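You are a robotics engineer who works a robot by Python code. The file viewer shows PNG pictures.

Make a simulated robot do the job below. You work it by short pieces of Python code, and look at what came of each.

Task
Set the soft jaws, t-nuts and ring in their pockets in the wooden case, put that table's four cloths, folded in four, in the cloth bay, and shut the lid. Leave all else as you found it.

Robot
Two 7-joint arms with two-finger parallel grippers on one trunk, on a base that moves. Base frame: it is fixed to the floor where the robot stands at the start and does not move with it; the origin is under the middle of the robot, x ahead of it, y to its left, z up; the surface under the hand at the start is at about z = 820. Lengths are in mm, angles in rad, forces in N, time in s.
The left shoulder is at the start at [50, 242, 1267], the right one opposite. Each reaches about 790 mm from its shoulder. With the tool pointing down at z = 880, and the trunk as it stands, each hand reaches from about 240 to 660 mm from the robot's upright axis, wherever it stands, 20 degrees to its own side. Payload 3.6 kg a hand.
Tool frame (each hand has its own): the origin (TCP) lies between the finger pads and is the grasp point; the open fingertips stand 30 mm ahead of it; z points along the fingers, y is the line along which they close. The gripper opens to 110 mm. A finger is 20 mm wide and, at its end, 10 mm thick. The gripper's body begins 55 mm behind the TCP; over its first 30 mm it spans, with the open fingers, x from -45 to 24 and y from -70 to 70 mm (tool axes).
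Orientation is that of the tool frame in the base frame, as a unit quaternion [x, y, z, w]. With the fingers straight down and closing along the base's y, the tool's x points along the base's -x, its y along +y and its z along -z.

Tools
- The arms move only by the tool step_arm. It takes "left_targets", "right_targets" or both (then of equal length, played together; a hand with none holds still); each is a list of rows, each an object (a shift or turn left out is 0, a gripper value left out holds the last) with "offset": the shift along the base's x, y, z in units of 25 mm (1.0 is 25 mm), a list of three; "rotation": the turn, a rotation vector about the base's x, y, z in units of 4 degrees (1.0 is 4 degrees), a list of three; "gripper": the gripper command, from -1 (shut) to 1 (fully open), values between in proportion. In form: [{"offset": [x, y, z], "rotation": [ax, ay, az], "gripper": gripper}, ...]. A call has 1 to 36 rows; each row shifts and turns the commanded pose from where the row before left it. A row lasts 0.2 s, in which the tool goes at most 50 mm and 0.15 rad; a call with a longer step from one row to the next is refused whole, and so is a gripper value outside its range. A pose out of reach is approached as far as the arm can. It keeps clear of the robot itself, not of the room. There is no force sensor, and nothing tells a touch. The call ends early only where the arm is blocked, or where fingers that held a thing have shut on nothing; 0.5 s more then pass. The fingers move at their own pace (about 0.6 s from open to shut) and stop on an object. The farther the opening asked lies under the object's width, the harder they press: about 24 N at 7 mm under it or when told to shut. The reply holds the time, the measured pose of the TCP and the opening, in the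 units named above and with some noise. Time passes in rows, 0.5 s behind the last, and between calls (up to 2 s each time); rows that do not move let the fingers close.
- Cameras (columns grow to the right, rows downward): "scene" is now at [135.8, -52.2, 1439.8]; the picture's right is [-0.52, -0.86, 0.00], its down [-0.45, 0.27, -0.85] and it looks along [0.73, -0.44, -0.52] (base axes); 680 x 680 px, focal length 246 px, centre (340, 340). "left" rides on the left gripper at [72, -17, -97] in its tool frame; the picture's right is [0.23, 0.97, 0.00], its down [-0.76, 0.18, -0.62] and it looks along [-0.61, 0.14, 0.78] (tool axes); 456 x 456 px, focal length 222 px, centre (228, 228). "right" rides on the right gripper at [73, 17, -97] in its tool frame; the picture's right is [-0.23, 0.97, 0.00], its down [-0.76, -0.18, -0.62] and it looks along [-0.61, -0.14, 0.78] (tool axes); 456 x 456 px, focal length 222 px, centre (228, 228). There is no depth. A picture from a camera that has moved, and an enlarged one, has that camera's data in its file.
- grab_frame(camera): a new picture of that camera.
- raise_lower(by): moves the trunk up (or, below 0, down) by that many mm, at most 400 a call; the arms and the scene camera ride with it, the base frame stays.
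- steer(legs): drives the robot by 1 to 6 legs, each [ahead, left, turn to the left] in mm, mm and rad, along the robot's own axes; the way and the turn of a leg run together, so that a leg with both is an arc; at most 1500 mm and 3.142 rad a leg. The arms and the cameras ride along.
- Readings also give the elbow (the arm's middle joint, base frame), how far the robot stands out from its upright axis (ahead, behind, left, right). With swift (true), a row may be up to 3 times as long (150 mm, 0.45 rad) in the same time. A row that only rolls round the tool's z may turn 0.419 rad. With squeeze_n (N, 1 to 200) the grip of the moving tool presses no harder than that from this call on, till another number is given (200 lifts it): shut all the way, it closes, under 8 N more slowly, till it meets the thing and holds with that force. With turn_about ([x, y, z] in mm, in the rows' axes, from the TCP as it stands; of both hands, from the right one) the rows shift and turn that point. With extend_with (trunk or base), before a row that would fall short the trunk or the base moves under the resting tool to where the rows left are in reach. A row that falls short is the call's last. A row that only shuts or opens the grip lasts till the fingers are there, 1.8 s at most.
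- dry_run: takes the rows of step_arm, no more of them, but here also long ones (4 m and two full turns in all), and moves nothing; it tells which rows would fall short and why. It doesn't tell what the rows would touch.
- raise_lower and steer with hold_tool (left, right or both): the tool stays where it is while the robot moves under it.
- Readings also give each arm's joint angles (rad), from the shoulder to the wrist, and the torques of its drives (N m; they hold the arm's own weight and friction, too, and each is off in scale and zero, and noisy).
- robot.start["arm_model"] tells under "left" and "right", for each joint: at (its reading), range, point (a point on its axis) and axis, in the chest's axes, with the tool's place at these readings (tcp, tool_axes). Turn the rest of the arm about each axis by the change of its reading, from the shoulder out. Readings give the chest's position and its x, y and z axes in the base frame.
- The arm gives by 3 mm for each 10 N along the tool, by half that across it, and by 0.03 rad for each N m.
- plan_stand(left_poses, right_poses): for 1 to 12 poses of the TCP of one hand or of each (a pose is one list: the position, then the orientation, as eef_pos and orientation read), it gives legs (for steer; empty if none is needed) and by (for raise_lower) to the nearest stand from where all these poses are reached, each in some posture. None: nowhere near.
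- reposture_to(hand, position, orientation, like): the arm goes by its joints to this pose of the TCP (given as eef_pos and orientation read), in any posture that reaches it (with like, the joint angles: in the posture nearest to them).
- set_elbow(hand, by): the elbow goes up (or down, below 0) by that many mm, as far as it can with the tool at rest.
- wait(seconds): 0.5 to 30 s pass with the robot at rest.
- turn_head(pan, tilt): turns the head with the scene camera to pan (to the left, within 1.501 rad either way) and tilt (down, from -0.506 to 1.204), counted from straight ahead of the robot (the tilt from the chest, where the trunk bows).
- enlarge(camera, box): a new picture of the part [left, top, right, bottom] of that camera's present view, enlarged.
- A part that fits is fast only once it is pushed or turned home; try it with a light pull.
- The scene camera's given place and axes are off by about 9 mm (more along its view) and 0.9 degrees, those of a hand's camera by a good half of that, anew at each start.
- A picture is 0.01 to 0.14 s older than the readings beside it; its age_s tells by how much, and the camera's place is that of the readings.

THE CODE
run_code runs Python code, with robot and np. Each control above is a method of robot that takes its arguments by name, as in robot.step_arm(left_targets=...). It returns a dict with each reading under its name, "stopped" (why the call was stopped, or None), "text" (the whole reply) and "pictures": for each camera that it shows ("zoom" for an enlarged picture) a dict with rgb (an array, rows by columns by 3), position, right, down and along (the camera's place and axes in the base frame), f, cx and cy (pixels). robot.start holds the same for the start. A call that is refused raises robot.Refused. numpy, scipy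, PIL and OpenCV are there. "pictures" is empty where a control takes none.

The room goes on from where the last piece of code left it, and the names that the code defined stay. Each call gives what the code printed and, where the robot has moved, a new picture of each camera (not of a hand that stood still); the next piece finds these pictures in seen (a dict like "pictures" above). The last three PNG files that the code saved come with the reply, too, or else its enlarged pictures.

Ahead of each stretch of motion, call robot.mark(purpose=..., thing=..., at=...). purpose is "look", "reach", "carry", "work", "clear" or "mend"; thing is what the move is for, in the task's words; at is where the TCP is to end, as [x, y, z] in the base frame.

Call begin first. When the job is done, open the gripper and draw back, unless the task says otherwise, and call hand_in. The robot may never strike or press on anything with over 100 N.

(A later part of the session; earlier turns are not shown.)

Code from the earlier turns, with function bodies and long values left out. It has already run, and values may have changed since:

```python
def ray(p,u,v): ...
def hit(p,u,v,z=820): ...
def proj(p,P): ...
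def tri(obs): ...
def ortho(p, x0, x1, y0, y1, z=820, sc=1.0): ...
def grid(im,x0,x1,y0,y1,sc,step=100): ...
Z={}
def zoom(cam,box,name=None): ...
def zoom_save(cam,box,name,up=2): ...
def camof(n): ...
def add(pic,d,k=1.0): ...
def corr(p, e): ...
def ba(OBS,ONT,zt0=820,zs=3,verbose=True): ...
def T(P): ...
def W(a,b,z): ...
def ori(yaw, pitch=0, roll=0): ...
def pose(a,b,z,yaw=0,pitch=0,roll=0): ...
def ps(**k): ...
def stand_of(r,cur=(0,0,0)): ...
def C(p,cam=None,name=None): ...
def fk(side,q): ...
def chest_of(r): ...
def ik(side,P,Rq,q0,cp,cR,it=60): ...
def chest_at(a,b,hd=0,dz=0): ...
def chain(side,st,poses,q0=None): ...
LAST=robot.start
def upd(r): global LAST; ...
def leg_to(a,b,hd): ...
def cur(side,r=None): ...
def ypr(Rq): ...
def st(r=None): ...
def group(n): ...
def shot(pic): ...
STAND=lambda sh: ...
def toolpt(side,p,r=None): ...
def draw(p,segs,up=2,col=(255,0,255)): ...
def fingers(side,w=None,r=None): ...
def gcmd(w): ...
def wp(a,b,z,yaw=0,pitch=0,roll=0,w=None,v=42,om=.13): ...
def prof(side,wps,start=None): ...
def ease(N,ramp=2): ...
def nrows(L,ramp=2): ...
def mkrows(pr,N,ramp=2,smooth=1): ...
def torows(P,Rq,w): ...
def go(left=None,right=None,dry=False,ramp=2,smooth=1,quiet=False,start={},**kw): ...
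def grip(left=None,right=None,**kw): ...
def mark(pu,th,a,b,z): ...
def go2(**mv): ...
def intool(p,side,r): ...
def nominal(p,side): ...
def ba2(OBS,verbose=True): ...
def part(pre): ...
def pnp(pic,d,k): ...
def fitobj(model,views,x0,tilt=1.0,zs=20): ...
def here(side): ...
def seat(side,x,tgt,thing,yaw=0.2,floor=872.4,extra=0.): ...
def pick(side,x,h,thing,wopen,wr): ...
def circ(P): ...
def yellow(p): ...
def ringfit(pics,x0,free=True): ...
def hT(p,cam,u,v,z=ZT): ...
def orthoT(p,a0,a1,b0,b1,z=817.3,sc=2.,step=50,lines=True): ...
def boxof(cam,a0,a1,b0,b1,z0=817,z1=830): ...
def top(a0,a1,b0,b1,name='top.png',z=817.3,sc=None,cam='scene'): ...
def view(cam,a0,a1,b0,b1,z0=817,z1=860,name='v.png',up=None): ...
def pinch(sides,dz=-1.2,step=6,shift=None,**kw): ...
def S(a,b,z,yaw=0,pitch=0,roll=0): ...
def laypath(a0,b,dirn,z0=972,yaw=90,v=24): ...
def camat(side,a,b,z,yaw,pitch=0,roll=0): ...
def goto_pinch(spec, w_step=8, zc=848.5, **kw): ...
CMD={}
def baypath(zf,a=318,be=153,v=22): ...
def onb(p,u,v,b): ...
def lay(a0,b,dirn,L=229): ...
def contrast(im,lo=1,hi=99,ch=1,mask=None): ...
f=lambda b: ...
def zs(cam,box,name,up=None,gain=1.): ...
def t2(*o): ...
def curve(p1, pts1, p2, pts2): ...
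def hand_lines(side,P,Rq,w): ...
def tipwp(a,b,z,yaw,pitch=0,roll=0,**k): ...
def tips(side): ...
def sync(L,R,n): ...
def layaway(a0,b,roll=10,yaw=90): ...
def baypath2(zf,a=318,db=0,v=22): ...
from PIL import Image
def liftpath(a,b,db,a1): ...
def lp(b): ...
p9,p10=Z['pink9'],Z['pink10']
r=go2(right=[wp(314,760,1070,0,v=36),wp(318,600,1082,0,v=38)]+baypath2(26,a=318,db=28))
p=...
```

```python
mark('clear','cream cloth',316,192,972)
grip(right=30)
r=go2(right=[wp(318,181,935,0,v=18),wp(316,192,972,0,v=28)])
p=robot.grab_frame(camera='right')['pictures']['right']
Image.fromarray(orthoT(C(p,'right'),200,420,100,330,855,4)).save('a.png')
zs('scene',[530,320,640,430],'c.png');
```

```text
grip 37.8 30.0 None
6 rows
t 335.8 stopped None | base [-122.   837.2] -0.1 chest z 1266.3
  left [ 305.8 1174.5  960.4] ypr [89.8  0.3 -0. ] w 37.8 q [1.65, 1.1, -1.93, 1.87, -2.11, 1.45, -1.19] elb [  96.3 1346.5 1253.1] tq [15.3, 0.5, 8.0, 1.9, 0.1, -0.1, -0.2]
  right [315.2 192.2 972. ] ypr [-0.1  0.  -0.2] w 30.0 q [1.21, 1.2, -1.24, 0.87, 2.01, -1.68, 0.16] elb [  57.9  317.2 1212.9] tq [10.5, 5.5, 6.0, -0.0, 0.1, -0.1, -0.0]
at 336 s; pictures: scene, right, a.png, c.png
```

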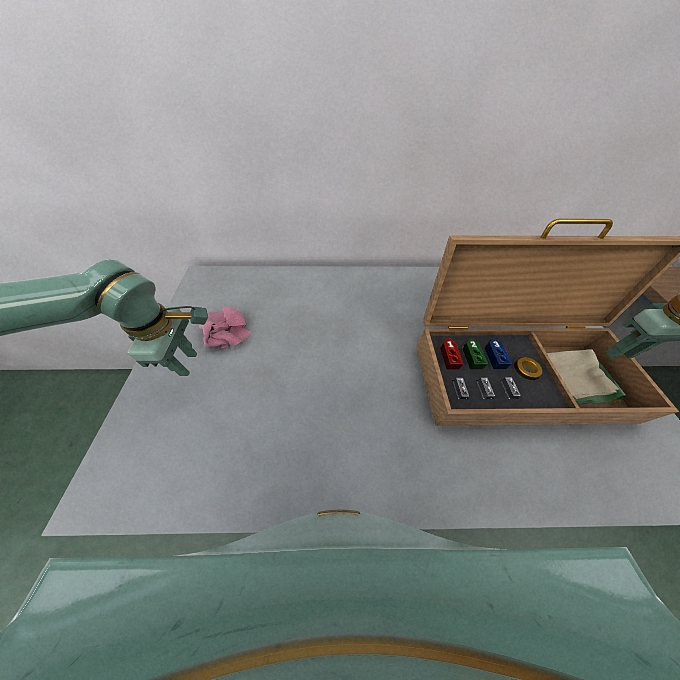

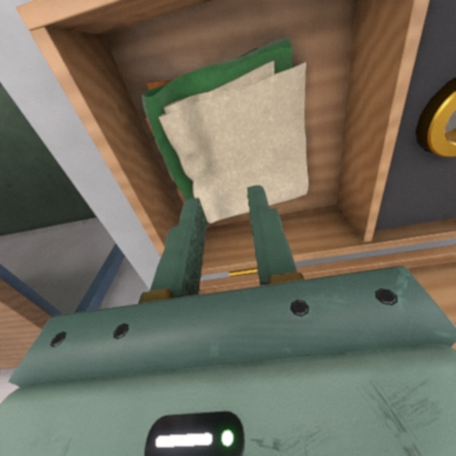

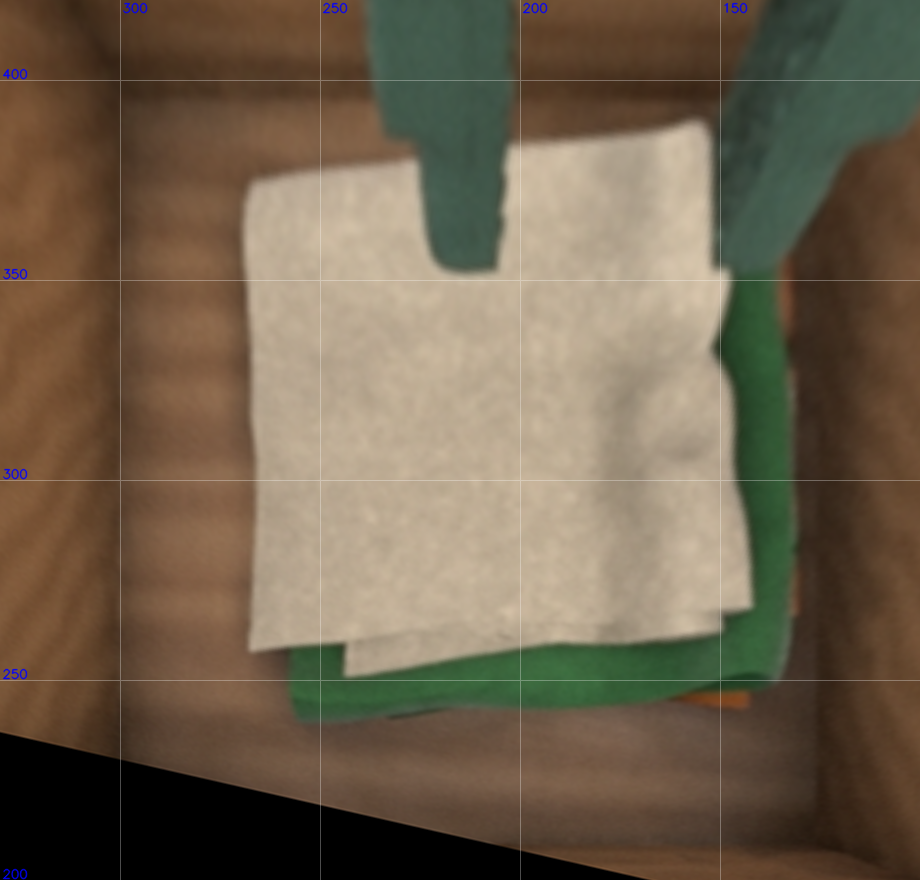

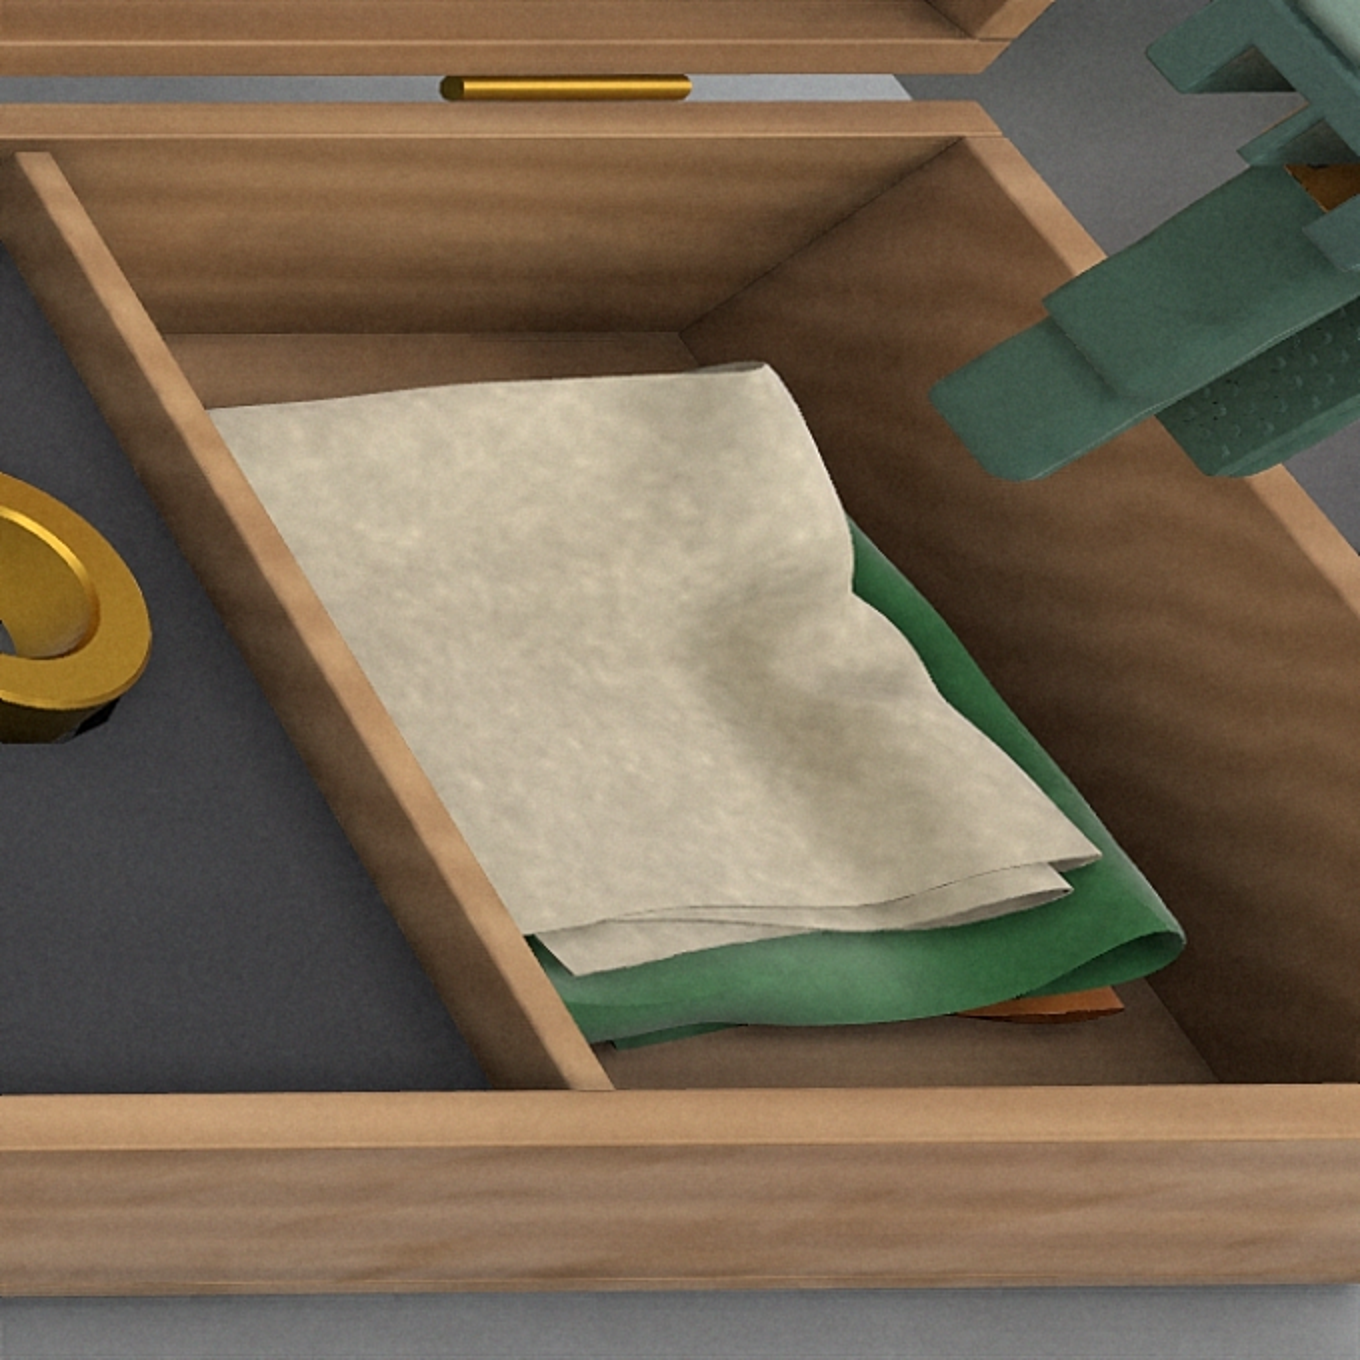

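```python
np.set_printoptions(precision=1,suppress=True)
print('edge1',curve(p9,[(1185,718),(1120,692),(1060,663),(975,613)],p10,[(461,114),(425,210),(393,282),(380,320)]))
print('edge2',curve(p9,[(1160,775),(1130,830),(1070,878),(1000,930),(900,983)],p10,[(461,114),(530,143),(590,172),(680,265),(745,350),(756,400)]))
print('flapedge',curve(p9,[(825,613),(900,612),(980,605),(1060,596)],p10,[(456,440),(420,350),(385,270),(345,187)]))
print('ridge',curve(p9,[(950,830),(880,775),(800,730)],p10,[(630,290),(600,350),(570,420),(555,460)]))
stn=(-122,837.2,-0.1,0)
for yaw in (60,75,90,105): chain('left',stn,[(400,1140,920,yaw),(476,1117,870,yaw),(476,1117,846.5,yaw)],LAST['left_joint angles'])
Z['pink11']=zs('scene',[192,294,264,366],'a.png')
```

```text
edge1 [[ 483.1 1103.   821.3    0.6]
 [ 486.8 1112.9  823.6    0. ]
 [ 491.3 1122.8  825.5    0. ]
 [ 495.6 1135.6  833.1    0. ]]
edge2 [[ 474.4 1106.   817.7    0. ]
 [ 459.4 1107.9  822.9    0. ]
 [ 448.5 1115.4  824.9    0. ]
 [ 438.4 1124.8  825.1    0. ]
 [ 431.1 1139.9  821.3    0. ]]
flapedge [[ 473.3 1149.4  860.     0. ]
 [ 481.  1141.3  851.     0. ]
 [ 488.3 1131.4  843.8    0. ]
 [ 496.6 1121.5  836.1    0. ]]
ridge [[ 458.4 1135.8  824.4    0. ]
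 [ 458.7 1143.7  838.2    0. ]
 [ 461.6 1154.6  845.9    0. ]]
left (400, 1140, 920, 60) [1.55, 0.75, -1.93, 1.38, -1.94, 1.34, -1.83] 0.0 0.0 elbow [ 173.  1271.7 1232.2]
left (476, 1117, 870, 60) [1.38, 0.37, -1.87, 0.66, -1.78, 1.33, -2.17] 0.0 0.0 elbow [ 216.5 1165.5 1178.8]
left (476, 1117, 846.5, 60) [1.32, 0.3, -1.85, 0.51, -1.76, 1.31, -2.24] 0.1 0.0 elbow [ 215.6 1144.7 1160.1]
left (400, 1140, 920, 75) [1.54, 0.76, -1.91, 1.38, -1.96, 1.35, -1.58] 0.0 0.0 elbow [ 172.  1272.5 1229.2]
left (476, 1117, 870, 75) [1.38, 0.37, -1.85, 0.66, -1.81, 1.34, -1.92] 0.0 0.0 elbow [ 215.9 1165.8 1177.5]
left (476, 1117, 846.5, 75) [1.32, 0.3, -1.83, 0.51, -1.78, 1.31, -1.98] 0.1 0.0 elbow [ 215.2 1145.  1159.2]
left (400, 1140, 920, 90) [1.52, 0.76, -1.88, 1.38, -1.98, 1.37, -1.32] 0.0 0.0 elbow [ 170.9 1273.3 1226.3]
left (476, 1117, 870, 90) [1.37, 0.37, -1.82, 0.66, -1.83, 1.35, -1.66] 0.0 0.0 elbow [ 215.4 1166.2 1176.2]
left (476, 1117, 846.5, 90) [1.31, 0.31, -1.81, 0.51, -1.81, 1.32, -1.72] 0.1 0.0 elbow [ 214.8 1145.2 1158.3]
left (400, 1140, 920, 105) [1.51, 0.76, -1.86, 1.38, -2.0, 1.38, -1.07] 0.0 0.0 elbow [ 169.8 1274.  1223.2]
left (476, 1117, 870, 105) [1.36, 0.38, -1.8, 0.66, -1.86, 1.36, -1.4] 0.0 0.0 elbow [ 214.9 1166.5 1174.7]
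left (476, 1117, 846.5, 105) [1.31, 0.31, -1.78, 0.51, -1.83, 1.33, -1.46] 0.1 0.0 elbow [ 214.4 1145.4 1157.3]
at 336 s; pictures: a.png
```

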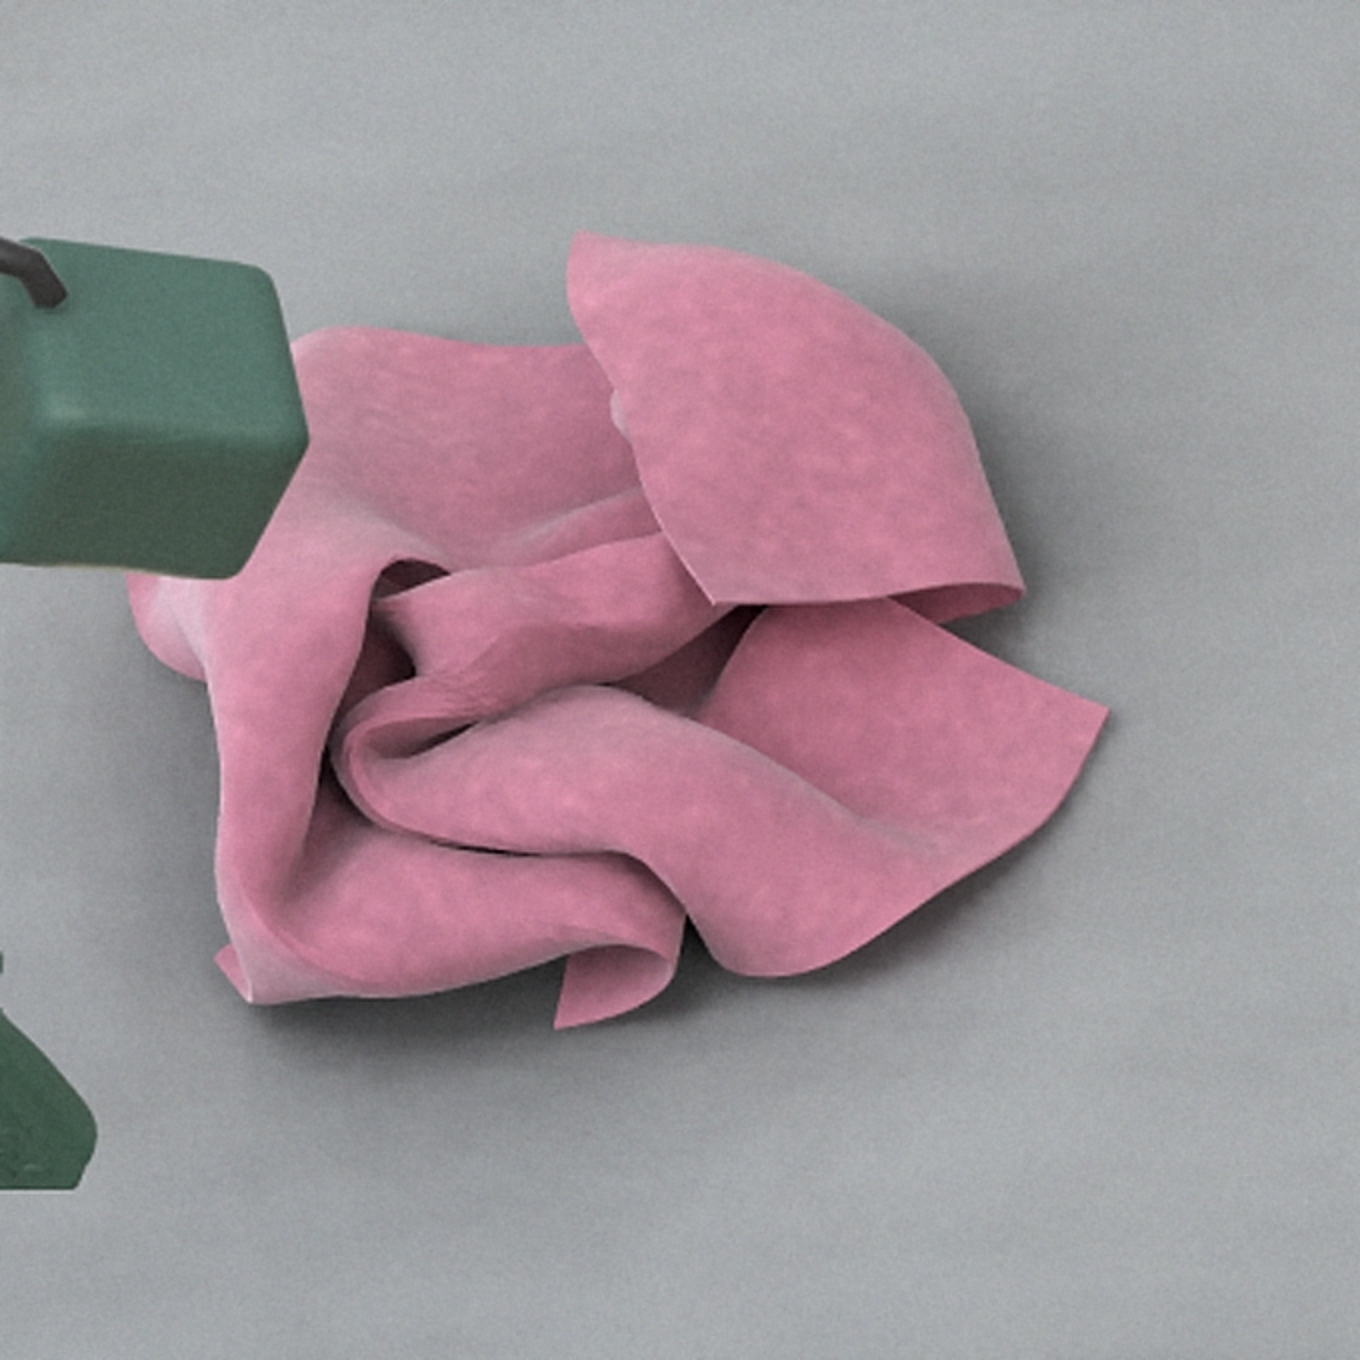

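```python
np.set_printoptions(precision=2,suppress=True)
print([ (j['range']) for j in robot.start['arm_model']['left']['joints']] if 'joints' in robot.start['arm_model']['left'] else robot.start['arm_model']['left'])
chain('left',stn,[(400,1140,920,78),(461,1124,846.5,74),(455,1120,1000,74),(390,1070,1150,100),(330,1030,1230,130),(330,1030,1230,180),(330,1030,1230,270),(330,1030,1230,320),(418,1030,1105,270),(138,1030,863,270)],LAST['left_joint angles'])
print()
chain('right',stn,[(300,400,990,10),(280,650,1010,55,15),(300,800,1000,90,55),(330,880,990,90,75),(330,975,985,90,75),(400,810,1110,90,35),(418,790,1100,90,30),(138,785,860,90,25)],LAST['right_joint angles'])
```

```text
{'at': [2.2321, 0.19478, -1.70431, 1.53816, -1.63031, 1.92702, -2.45009], 'range': [[-1.15192, 2.96706], [-0.40143, 2.56563], [-2.56563, 2.56563], [0.03491, 2.51327], [-2.86234, 2.86234], [-2.86234, 2.86234], [-3.00197, 3.00197]], 'point': [[19.5, 173.9, 0.2], [19.5, 241.9, 0.2], [91.9, 260.1, 56.6], [267.8, 274.0, 188.6], [313.9, 191.6, 209.2], [364.5, 2.5, 215.6], [369.1, 2.5, 160.8]], 'axis': [[0.0, -1.0, 0.0002], [-0.6144, 0.0001, 0.789], [-0.7741, -0.1936, -0.6028], [0.5886, 0.1304, -0.7978], [-0.2583, 0.9655, -0.0327], [0.5026, 0.6709, 0.5452], [-0.0848, -0.0006, 0.9964]], 'slides': [False, False, False, False, False, False, False], 'tcp': [380.6, 2.6, 26.3], 'tool_axes': [[-0.9964, -0.0078, -0.0848], [-0.0078, 1.0, 0.0], [0.0848, 0.0006, -0.9964]]}
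left (400, 1140, 920, 78) [1.54, 0.76, -1.9, 1.38, -1.96, 1.35, -1.53] 0.0 0.0 elbow [ 171.75 1272.69 1228.65]
left (461, 1124, 846.5, 74) [1.34, 0.41, -1.85, 0.72, -1.82, 1.28, -1.88] 0.0 0.0 elbow [ 208.52 1178.13 1167.42]
left (455, 1120, 1000, 74) [1.68, 0.61, -1.9, 1.16, -1.87, 1.54, -1.77] 0.3 0.0 elbow [ 200.09 1235.34 1264.97]
left (390, 1070, 1150, 100) [2.0, 0.71, -1.85, 1.56, -1.9, 1.85, -1.17] 0.0 0.0 elbow [ 171.94 1260.27 1345.27]
left (330, 1030, 1230, 130) [2.14, 0.71, -1.74, 1.74, -1.87, 2.05, -0.54] 0.2 0.0 elbow [ 157.47 1259.45 1382.26]
left (330, 1030, 1230, 180) [2.09, 0.71, -1.66, 1.74, -1.94, 2.11, 0.31] 0.0 0.0 elbow [ 161.62 1260.48 1371.83]
left (330, 1030, 1230, 270) [1.97, 0.71, -1.51, 1.74, -2.09, 2.25, 1.83] 0.1 0.0 elbow [ 170.59 1260.82 1348.15]
left (330, 1030, 1230, 320) [1.89, 0.71, -1.4, 1.74, -2.21, 2.36, 2.64] 0.0 0.0 elbow [ 176.64 1259.21 1331.75]
left (418, 1030, 1105, 270) [1.71, 0.58, -1.56, 1.42, -2.18, 1.97, 1.77] 0.0 0.0 elbow [ 205.04 1225.73 1281.75]
left (138, 1030, 863, 270) [1.07, 0.89, -1.81, 2.28, -2.79, 1.58, 2.64] 0.0 0.0 elbow [ 106.71 1303.87 1141.58]

right (300, 400, 990, 10) [1.21, 1.3, -1.31, 1.75, 1.95, -1.71, 0.8] 0.0 0.0 elbow [  31.28  302.55 1226.12]
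right (280, 650, 1010, 55, 15) [1.21, 0.96, -1.31, 2.17, 1.74, -1.63, 0.7] 0.0 0.0 elbow [ 112.81  355.81 1186.63]
right (300, 800, 1000, 90, 55) [0.87, 0.68, -1.07, 1.85, 1.9, -1.05, -0.49] 0.0 0.0 elbow [ 120.26  417.8  1095.46]
right (330, 880, 990, 90, 75) [0.72, 0.39, -0.93, 1.53, 2.1, -0.96, -0.95] 0.0 0.0 elbow [ 118.21  499.11 1038.02]
right (330, 975, 985, 90, 75) [0.78, 0.15, -1.01, 1.35, 1.96, -0.86, -0.93] 0.1 0.0 elbow [ 138.71  574.12 1036.74]
right (400, 810, 1110, 90, 35) [1.45, 0.45, -1.26, 1.47, 2.14, -1.5, -0.19] 0.0 0.0 elbow [ 215.7   483.47 1215.2 ]
right (418, 790, 1100, 90, 30) [1.47, 0.43, -1.29, 1.38, 2.16, -1.58, -0.21] 0.0 0.0 elbow [ 218.97  488.95 1222.36]
right (138, 785, 860, 90, 25) [0.85, 0.68, -1.61, 2.16, 1.1, -1.23, 0.29] 0.0 0.0 elbow [ 106.14  420.64 1078.19]
at 336 s; pictures: none, as the robot has not moved
```

```python
mark('reach','pink cloth',461,1124,880)
r=go2(left=[wp(400,1135,930,80,w=34,v=30),wp(455,1121,900,74,w=34,v=24),wp(461,1123.5,880,74,w=34,v=14)],
      right=[wp(300,400,992,10,w=24),wp(285,620,1008,50,12,w=24),wp(290,745,1005,85,48,w=24)])
pl=zs('left',[110,60,350,300],'a.png')
```

```text
19 rows
t 339.9 stopped None | base [-122.1   837.17] -0.1 chest z 1266.4
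  left [ 460.86 1122.91  879.8 ] ypr [73.82  0.1  -0.05] w 34.8 q [1.42, 0.49, -1.86, 0.9, -1.86, 1.34, -1.81] elb [ 208.2  1202.47 1189.9 ] tq [22.7, 1.5, 5.4, 0.3, -0.0, -0.2, -0.2]
  right [ 290.95  745.67 1005.4 ] ypr [85.32 47.9  -0.2 ] w 24.0 q [0.95, 0.88, -1.14, 2.0, 1.85, -1.04, -0.34] elb [ 102.97  374.48 1131.  ] tq [10.6, 2.7, 7.1, 2.7, 0.2, 0.7, 0.1]
at 340 s; pictures: scene, right, left, a.png
```

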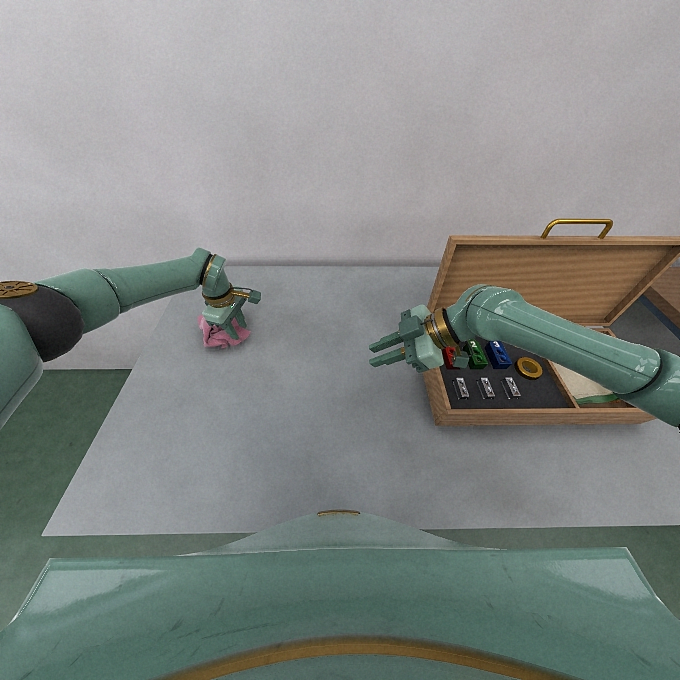

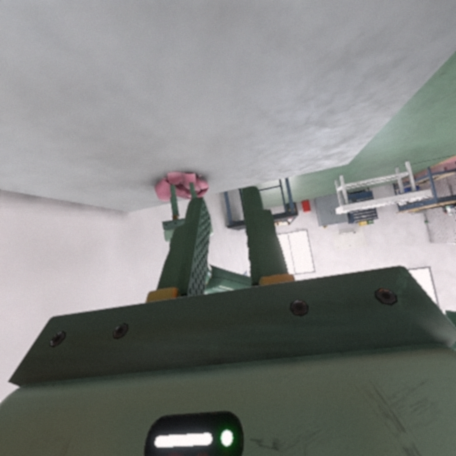

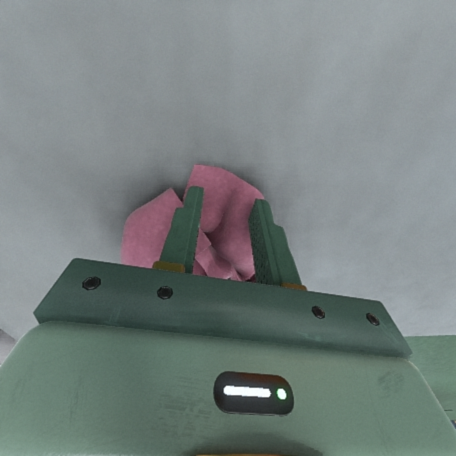

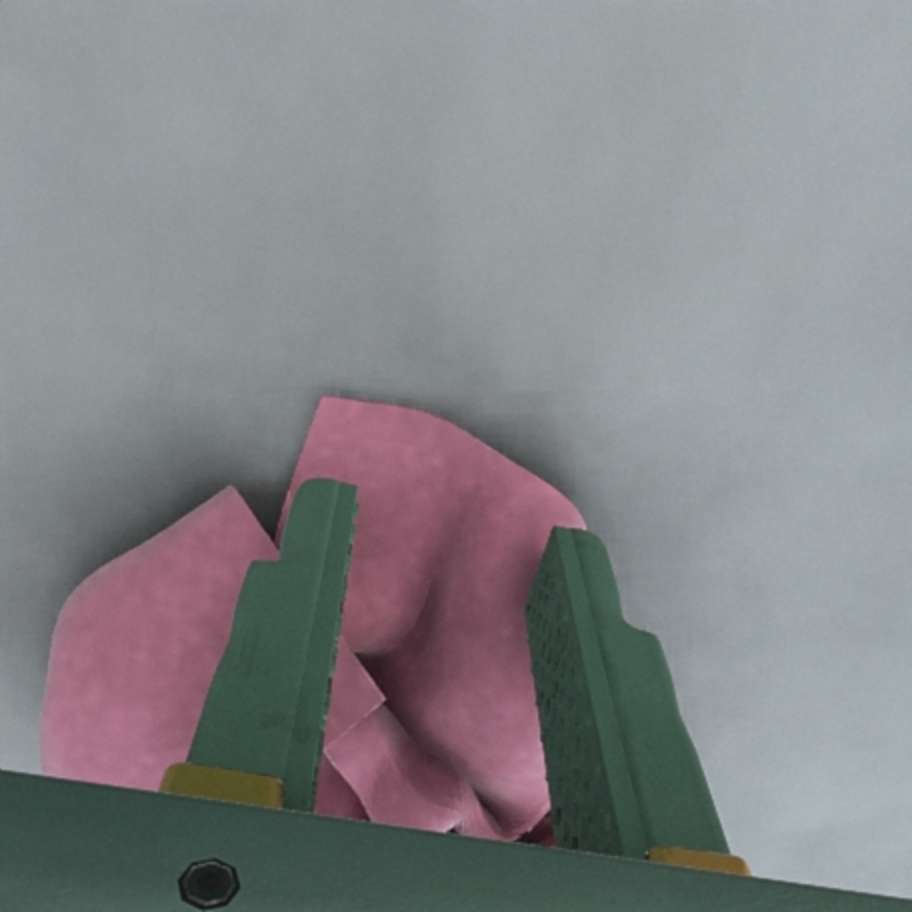

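```python
from PIL import ImageDraw
def tipdraw(p,a,b,yaw,w,z,name):
    im=Image.fromarray(p['rgb']).resize((p['rgb'].shape[1]*2,p['rgb'].shape[0]*2),Image.BICUBIC);d=ImageDraw.Draw(im);R_=ori(yaw)
    for s in(1,-1):
        pts=[W(a,b,z)+R_.apply([x,s*y,0]) for x,y in((10,w/2),(10,w/2+10),(-10,w/2+10),(-10,w/2),(10,w/2))]
        d.line([tuple(2*np.array(proj(p,X))[:2]) for X in pts],fill=(255,255,0),width=2)
    im.save(name)
print(T(hit(pl,322/2,397/2,821.5)))
tipdraw(pl,462,1123,74,32,822,'a.png')
```

```text
[ 483.15 1103.7   821.5 ]
at 340 s; pictures: a.png
```

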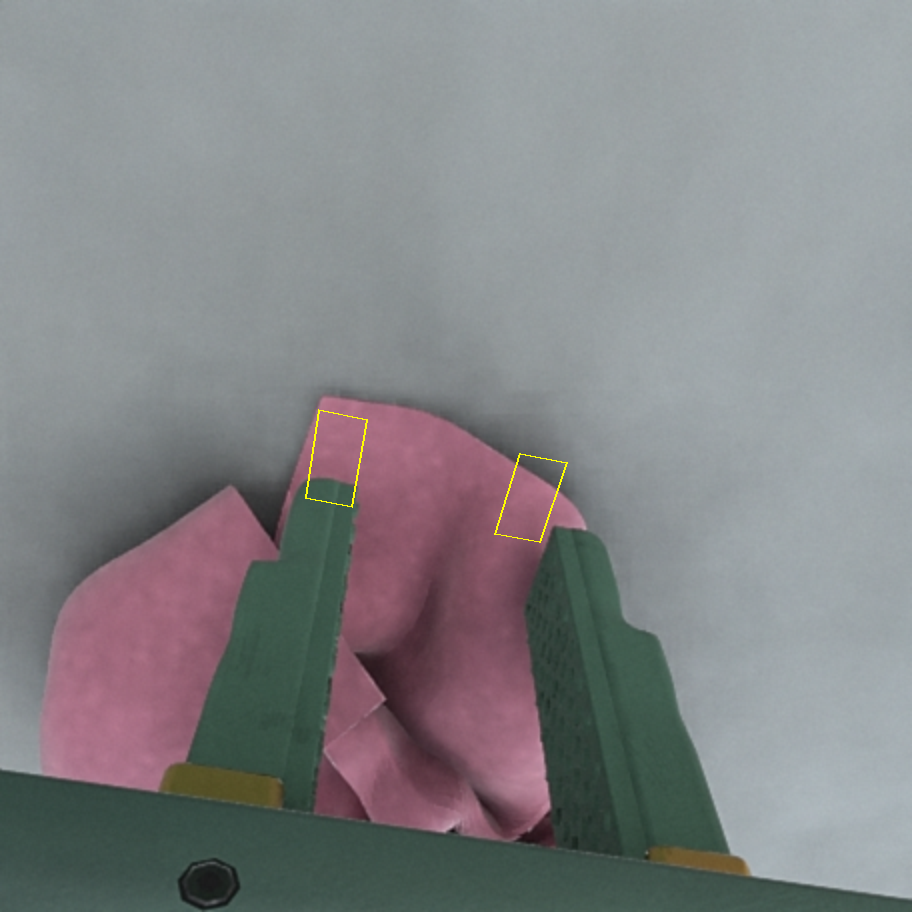

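```python
mark('reach','pink cloth',461,1124,846.5)
r=goto_pinch(dict(left=(461,1124,72)),w_step=6,zc=846.5)
pl=zs('left',[110,60,350,300],'a.png')
```

```text
t 347.5 stopped None | base [-122.    837.21] -0.1 chest z 1266.2
  left [ 461.93 1124.23  852.2 ] ypr [72.08  0.01 -0.26] w 4.2 q [1.36, 0.43, -1.84, 0.77, -1.84, 1.29, -1.89] elb [ 209.35 1186.89 1170.1 ] tq [14.5, 0.7, 2.0, 1.1, 0.4, -0.1, -0.3]
  right [ 289.99  745.38 1005.6 ] ypr [85.38 47.84 -0.33] w 24.0 q [0.95, 0.88, -1.14, 2.0, 1.84, -1.04, -0.34] elb [ 102.97  374.48 1131.  ] tq [11.3, 2.2, 7.2, 2.5, 0.3, 0.6, 0.0]
at 348 s; pictures: scene, left, a.png
```

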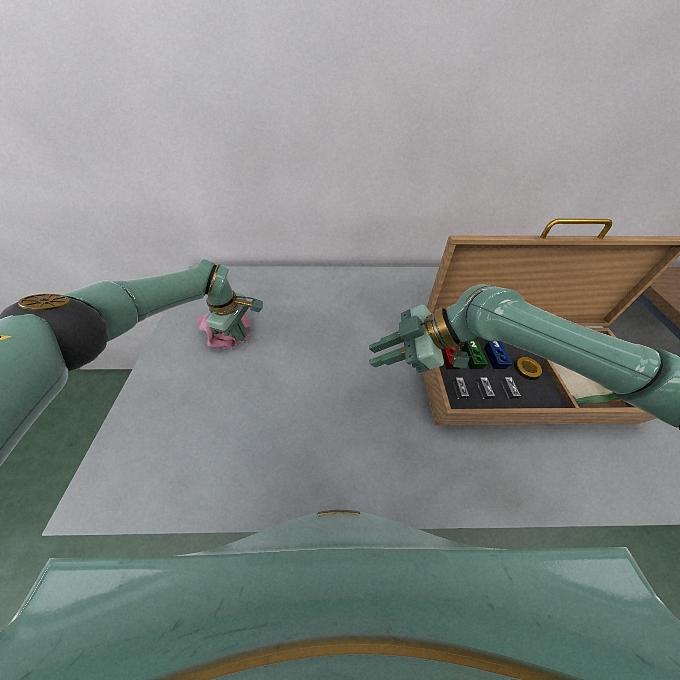

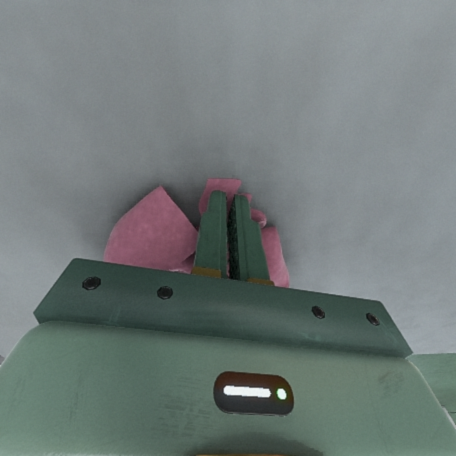

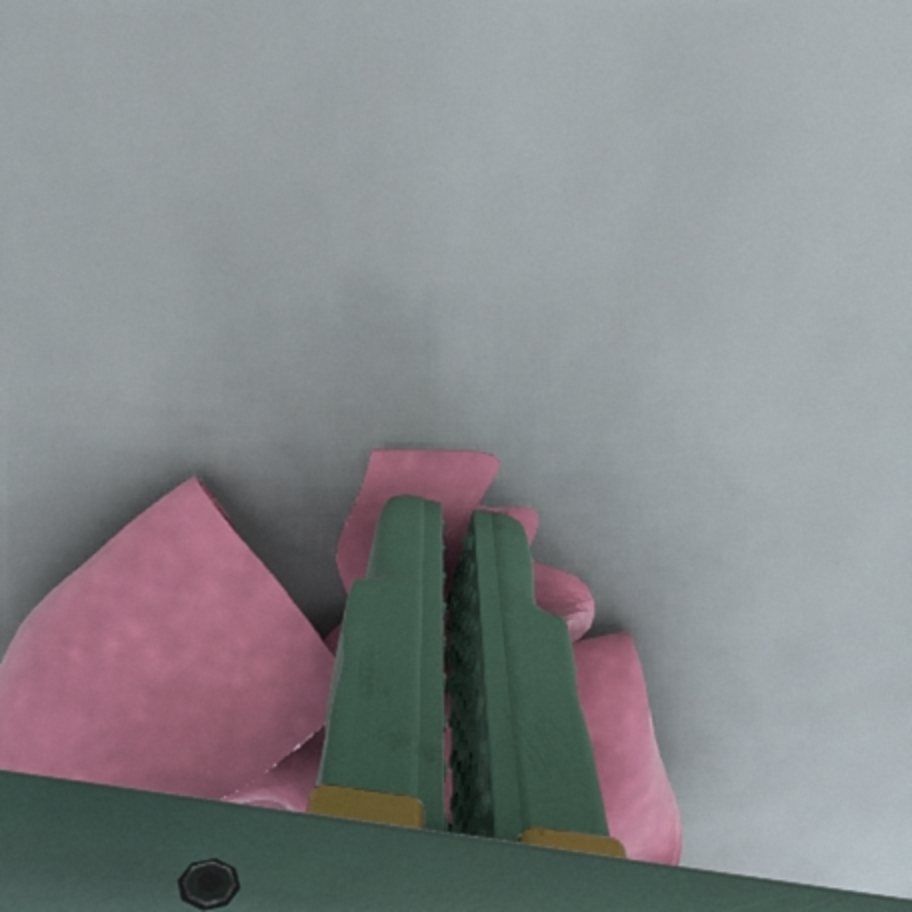

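```python
mark('work','pink cloth',330,1030,1230)
r=go2(left=[wp(461,1124,880,72,v=14),wp(458,1126,960,76,v=24),wp(440,1120,1060,95,v=30),wp(390,1080,1165,135,v=32),wp(330,1030,1230,175,v=28)],start=CMD)
ps=view('scene',250,410,940,1120,840,1220,'a.png',up=2)
```

```text
22 rows
t 348.6 stopped stopped in row 4 (left hand): the held thing left the tool; the commanded pose is now the measured one | base [-122.    837.21] -0.1 chest z 1266.3
  left [ 460.48 1125.35  885.2 ] ypr [72.44  0.01 -0.26] w 0.0 q [1.44, 0.5, -1.86, 0.91, -1.86, 1.34, -1.83] elb [ 207.65 1206.58 1193.8 ] tq [22.2, 0.6, 5.6, -0.2, 0.2, -0.0, -0.3]
  right [ 290.56  745.83 1005.4 ] ypr [85.35 47.75 -0.25] w 24.0 q [0.95, 0.88, -1.14, 2.0, 1.85, -1.04, -0.34] elb [ 103.1   374.43 1132.1 ] tq [10.9, 2.1, 7.3, 2.6, 0.2, 0.6, 0.0]
at 349 s; pictures: scene, left, a.png
```

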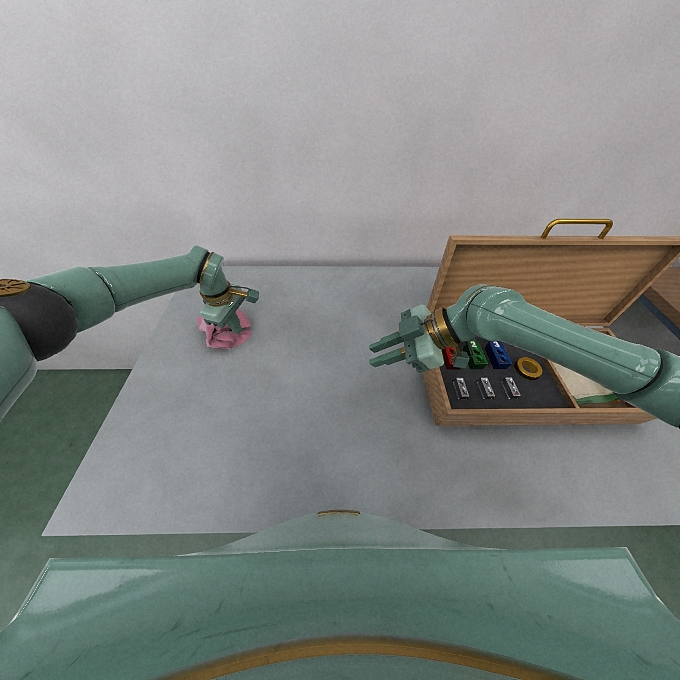

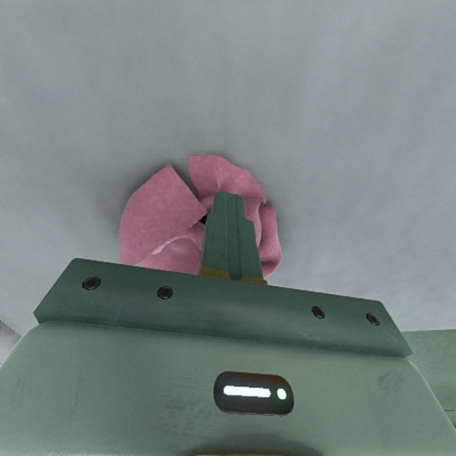

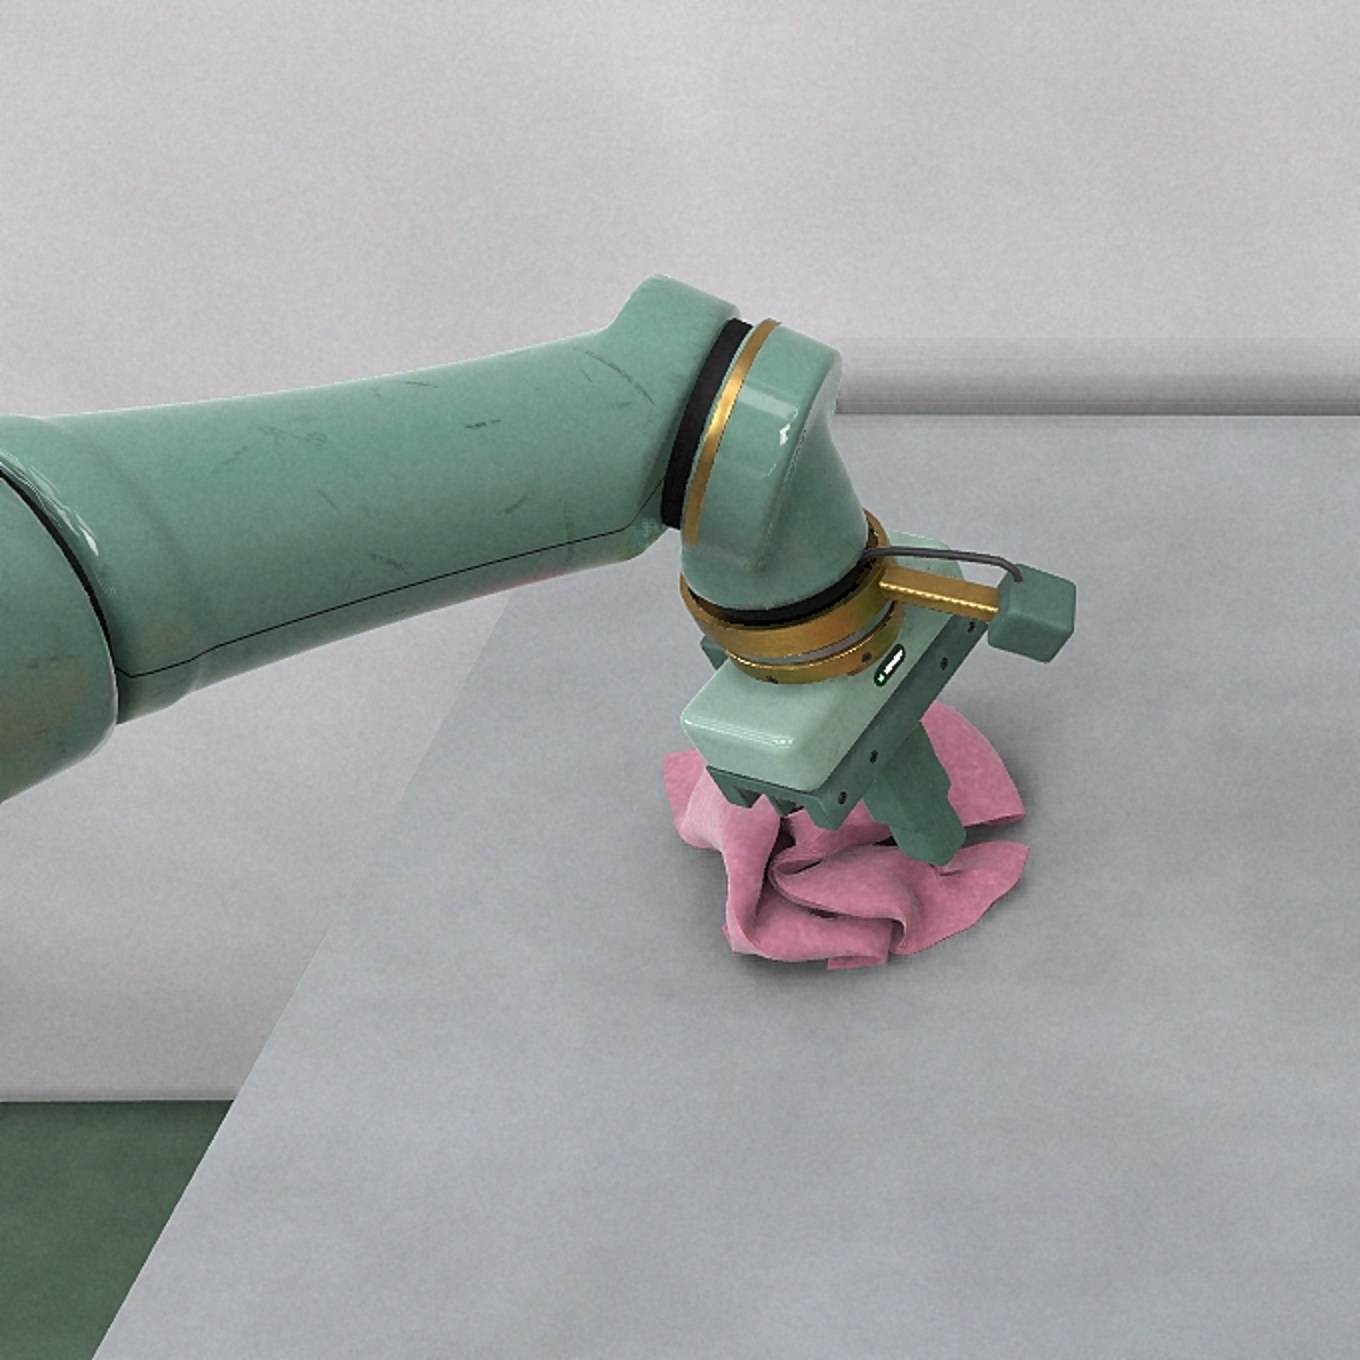

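```python
mark('mend','pink cloth',461,1124,885)
grip(left=44)
pl=zs('left',[150,120,310,280],'a.png')
ps=zs('scene',[215,312,259,356],'b.png')
```

```text
grip 44.0 24.0 None
at 349 s; pictures: scene, left, a.png, b.png
```

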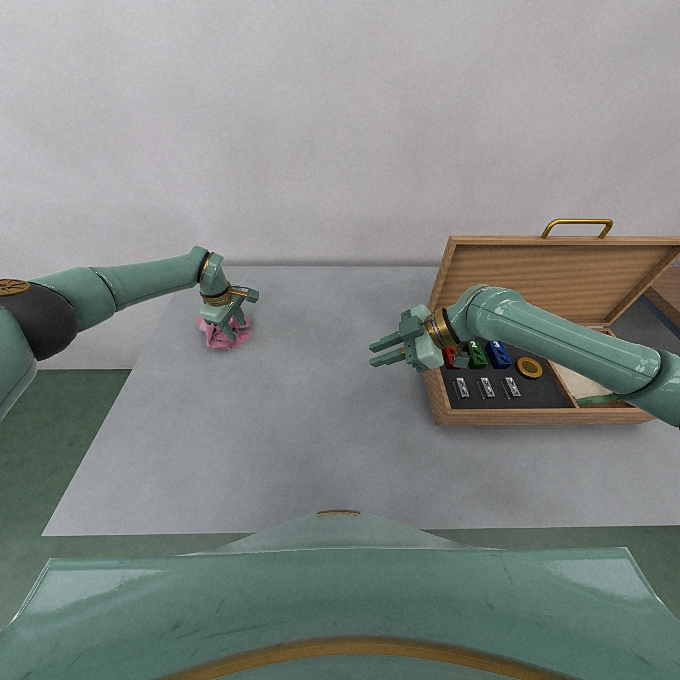

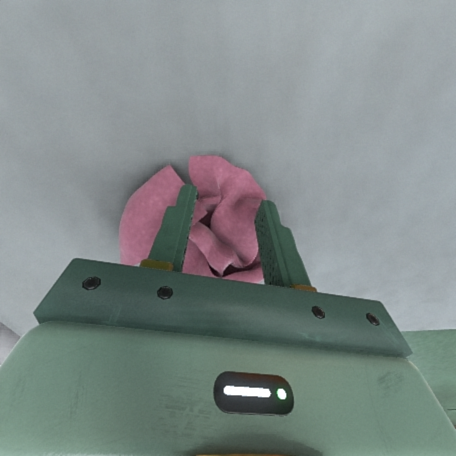

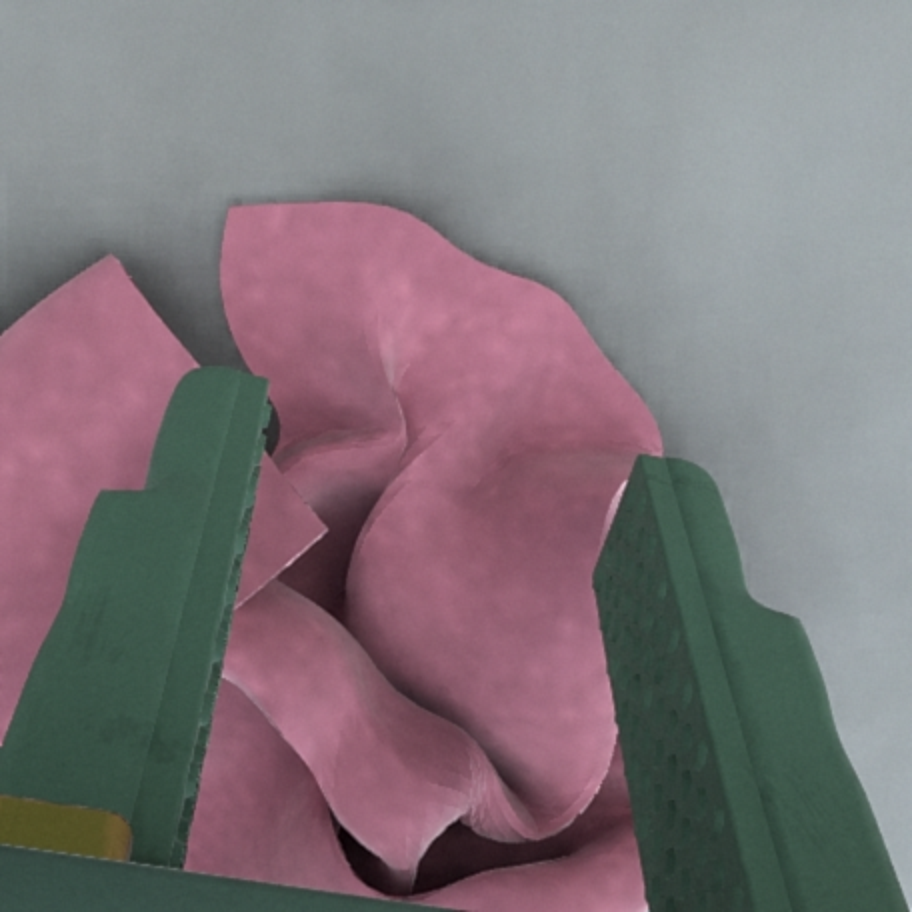

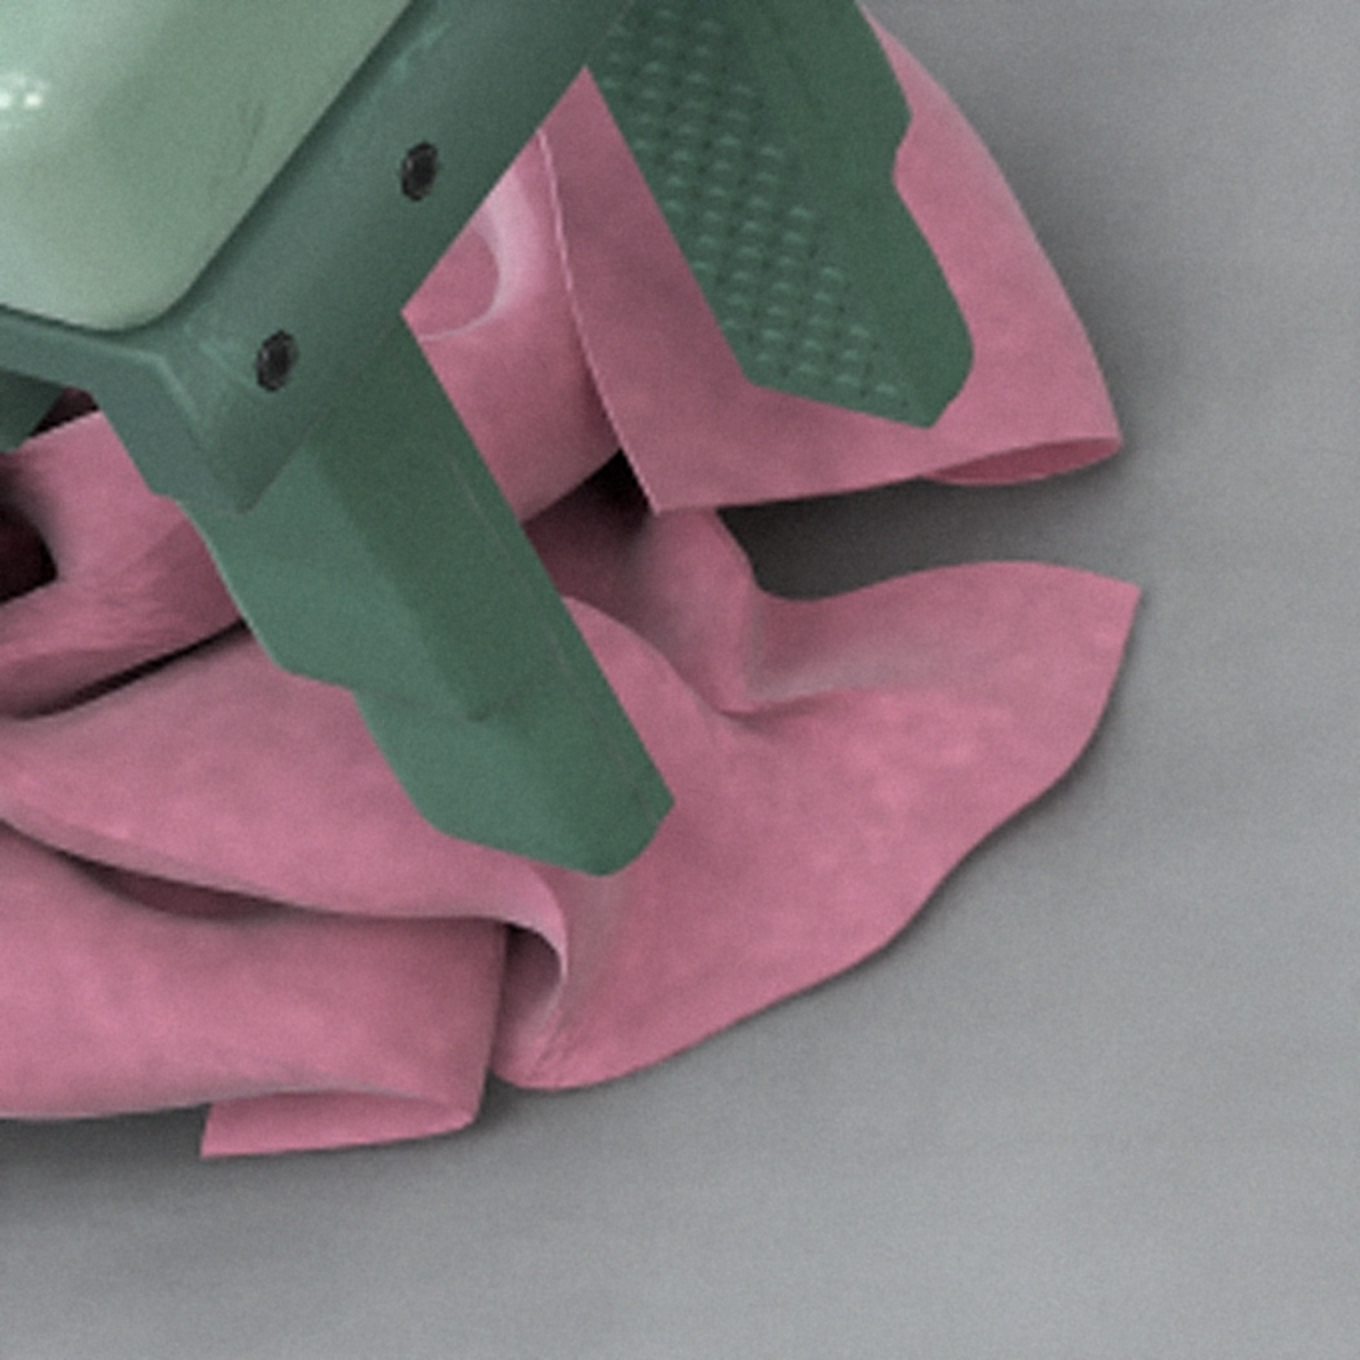

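```python
np.set_printoptions(precision=1,suppress=True)
print('corner',t2((ps,1141,588),(pl,229,207)))
print('flap',t2((ps,656,512),(pl,328,530)))
print('ridge end',t2((ps,738,713),(pl,405,440)))
print('edge1',curve(ps,[(1080,568),(1010,562),(940,570),(870,590),(800,601)],pl,[(229,207),(220,270),(228,325),(250,372),(278,430)]))
print('edge2',curve(ps,[(1112,680),(1065,775),(970,850),(885,945),(760,1008),(600,1085)],pl,[(229,207),(330,202),(400,210),(475,260),(550,290),(610,365),(660,430)]))
pw=C(robot.grab_frame(camera='left')['pictures']['left'],'left')
Image.fromarray(orthoT(pw,410,520,1080,1190,823,8)).save('a.png')
```

```text
corner (array([ 486.3, 1100.9,  819.2]), array([0.6, 0.6]))
flap (array([ 475.9, 1137.4,  844.6]), array([0.4, 0.4]))
ridge end (array([ 465.4, 1133.4,  827.3]), array([1.1, 1.1]))
edge1 [[ 487.7 1106.1  820.6    0. ]
 [ 489.3 1113.6  819.6    0. ]
 [ 489.3 1120.8  818.3    0. ]
 [ 488.1 1128.   816.7    0. ]
 [ 486.3 1134.3  817.2    0. ]]
edge2 [[ 483.1 1105.5  808.4    0. ]
 [ 466.2 1104.7  815.4    0. ]
 [ 455.4 1110.9  817.9    0. ]
 [ 445.  1117.1  816.7    0. ]
 [ 436.9 1126.9  817.8    0. ]
 [ 428.4 1139.9  817.4    0. ]]
at 349 s; pictures: a.png
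```

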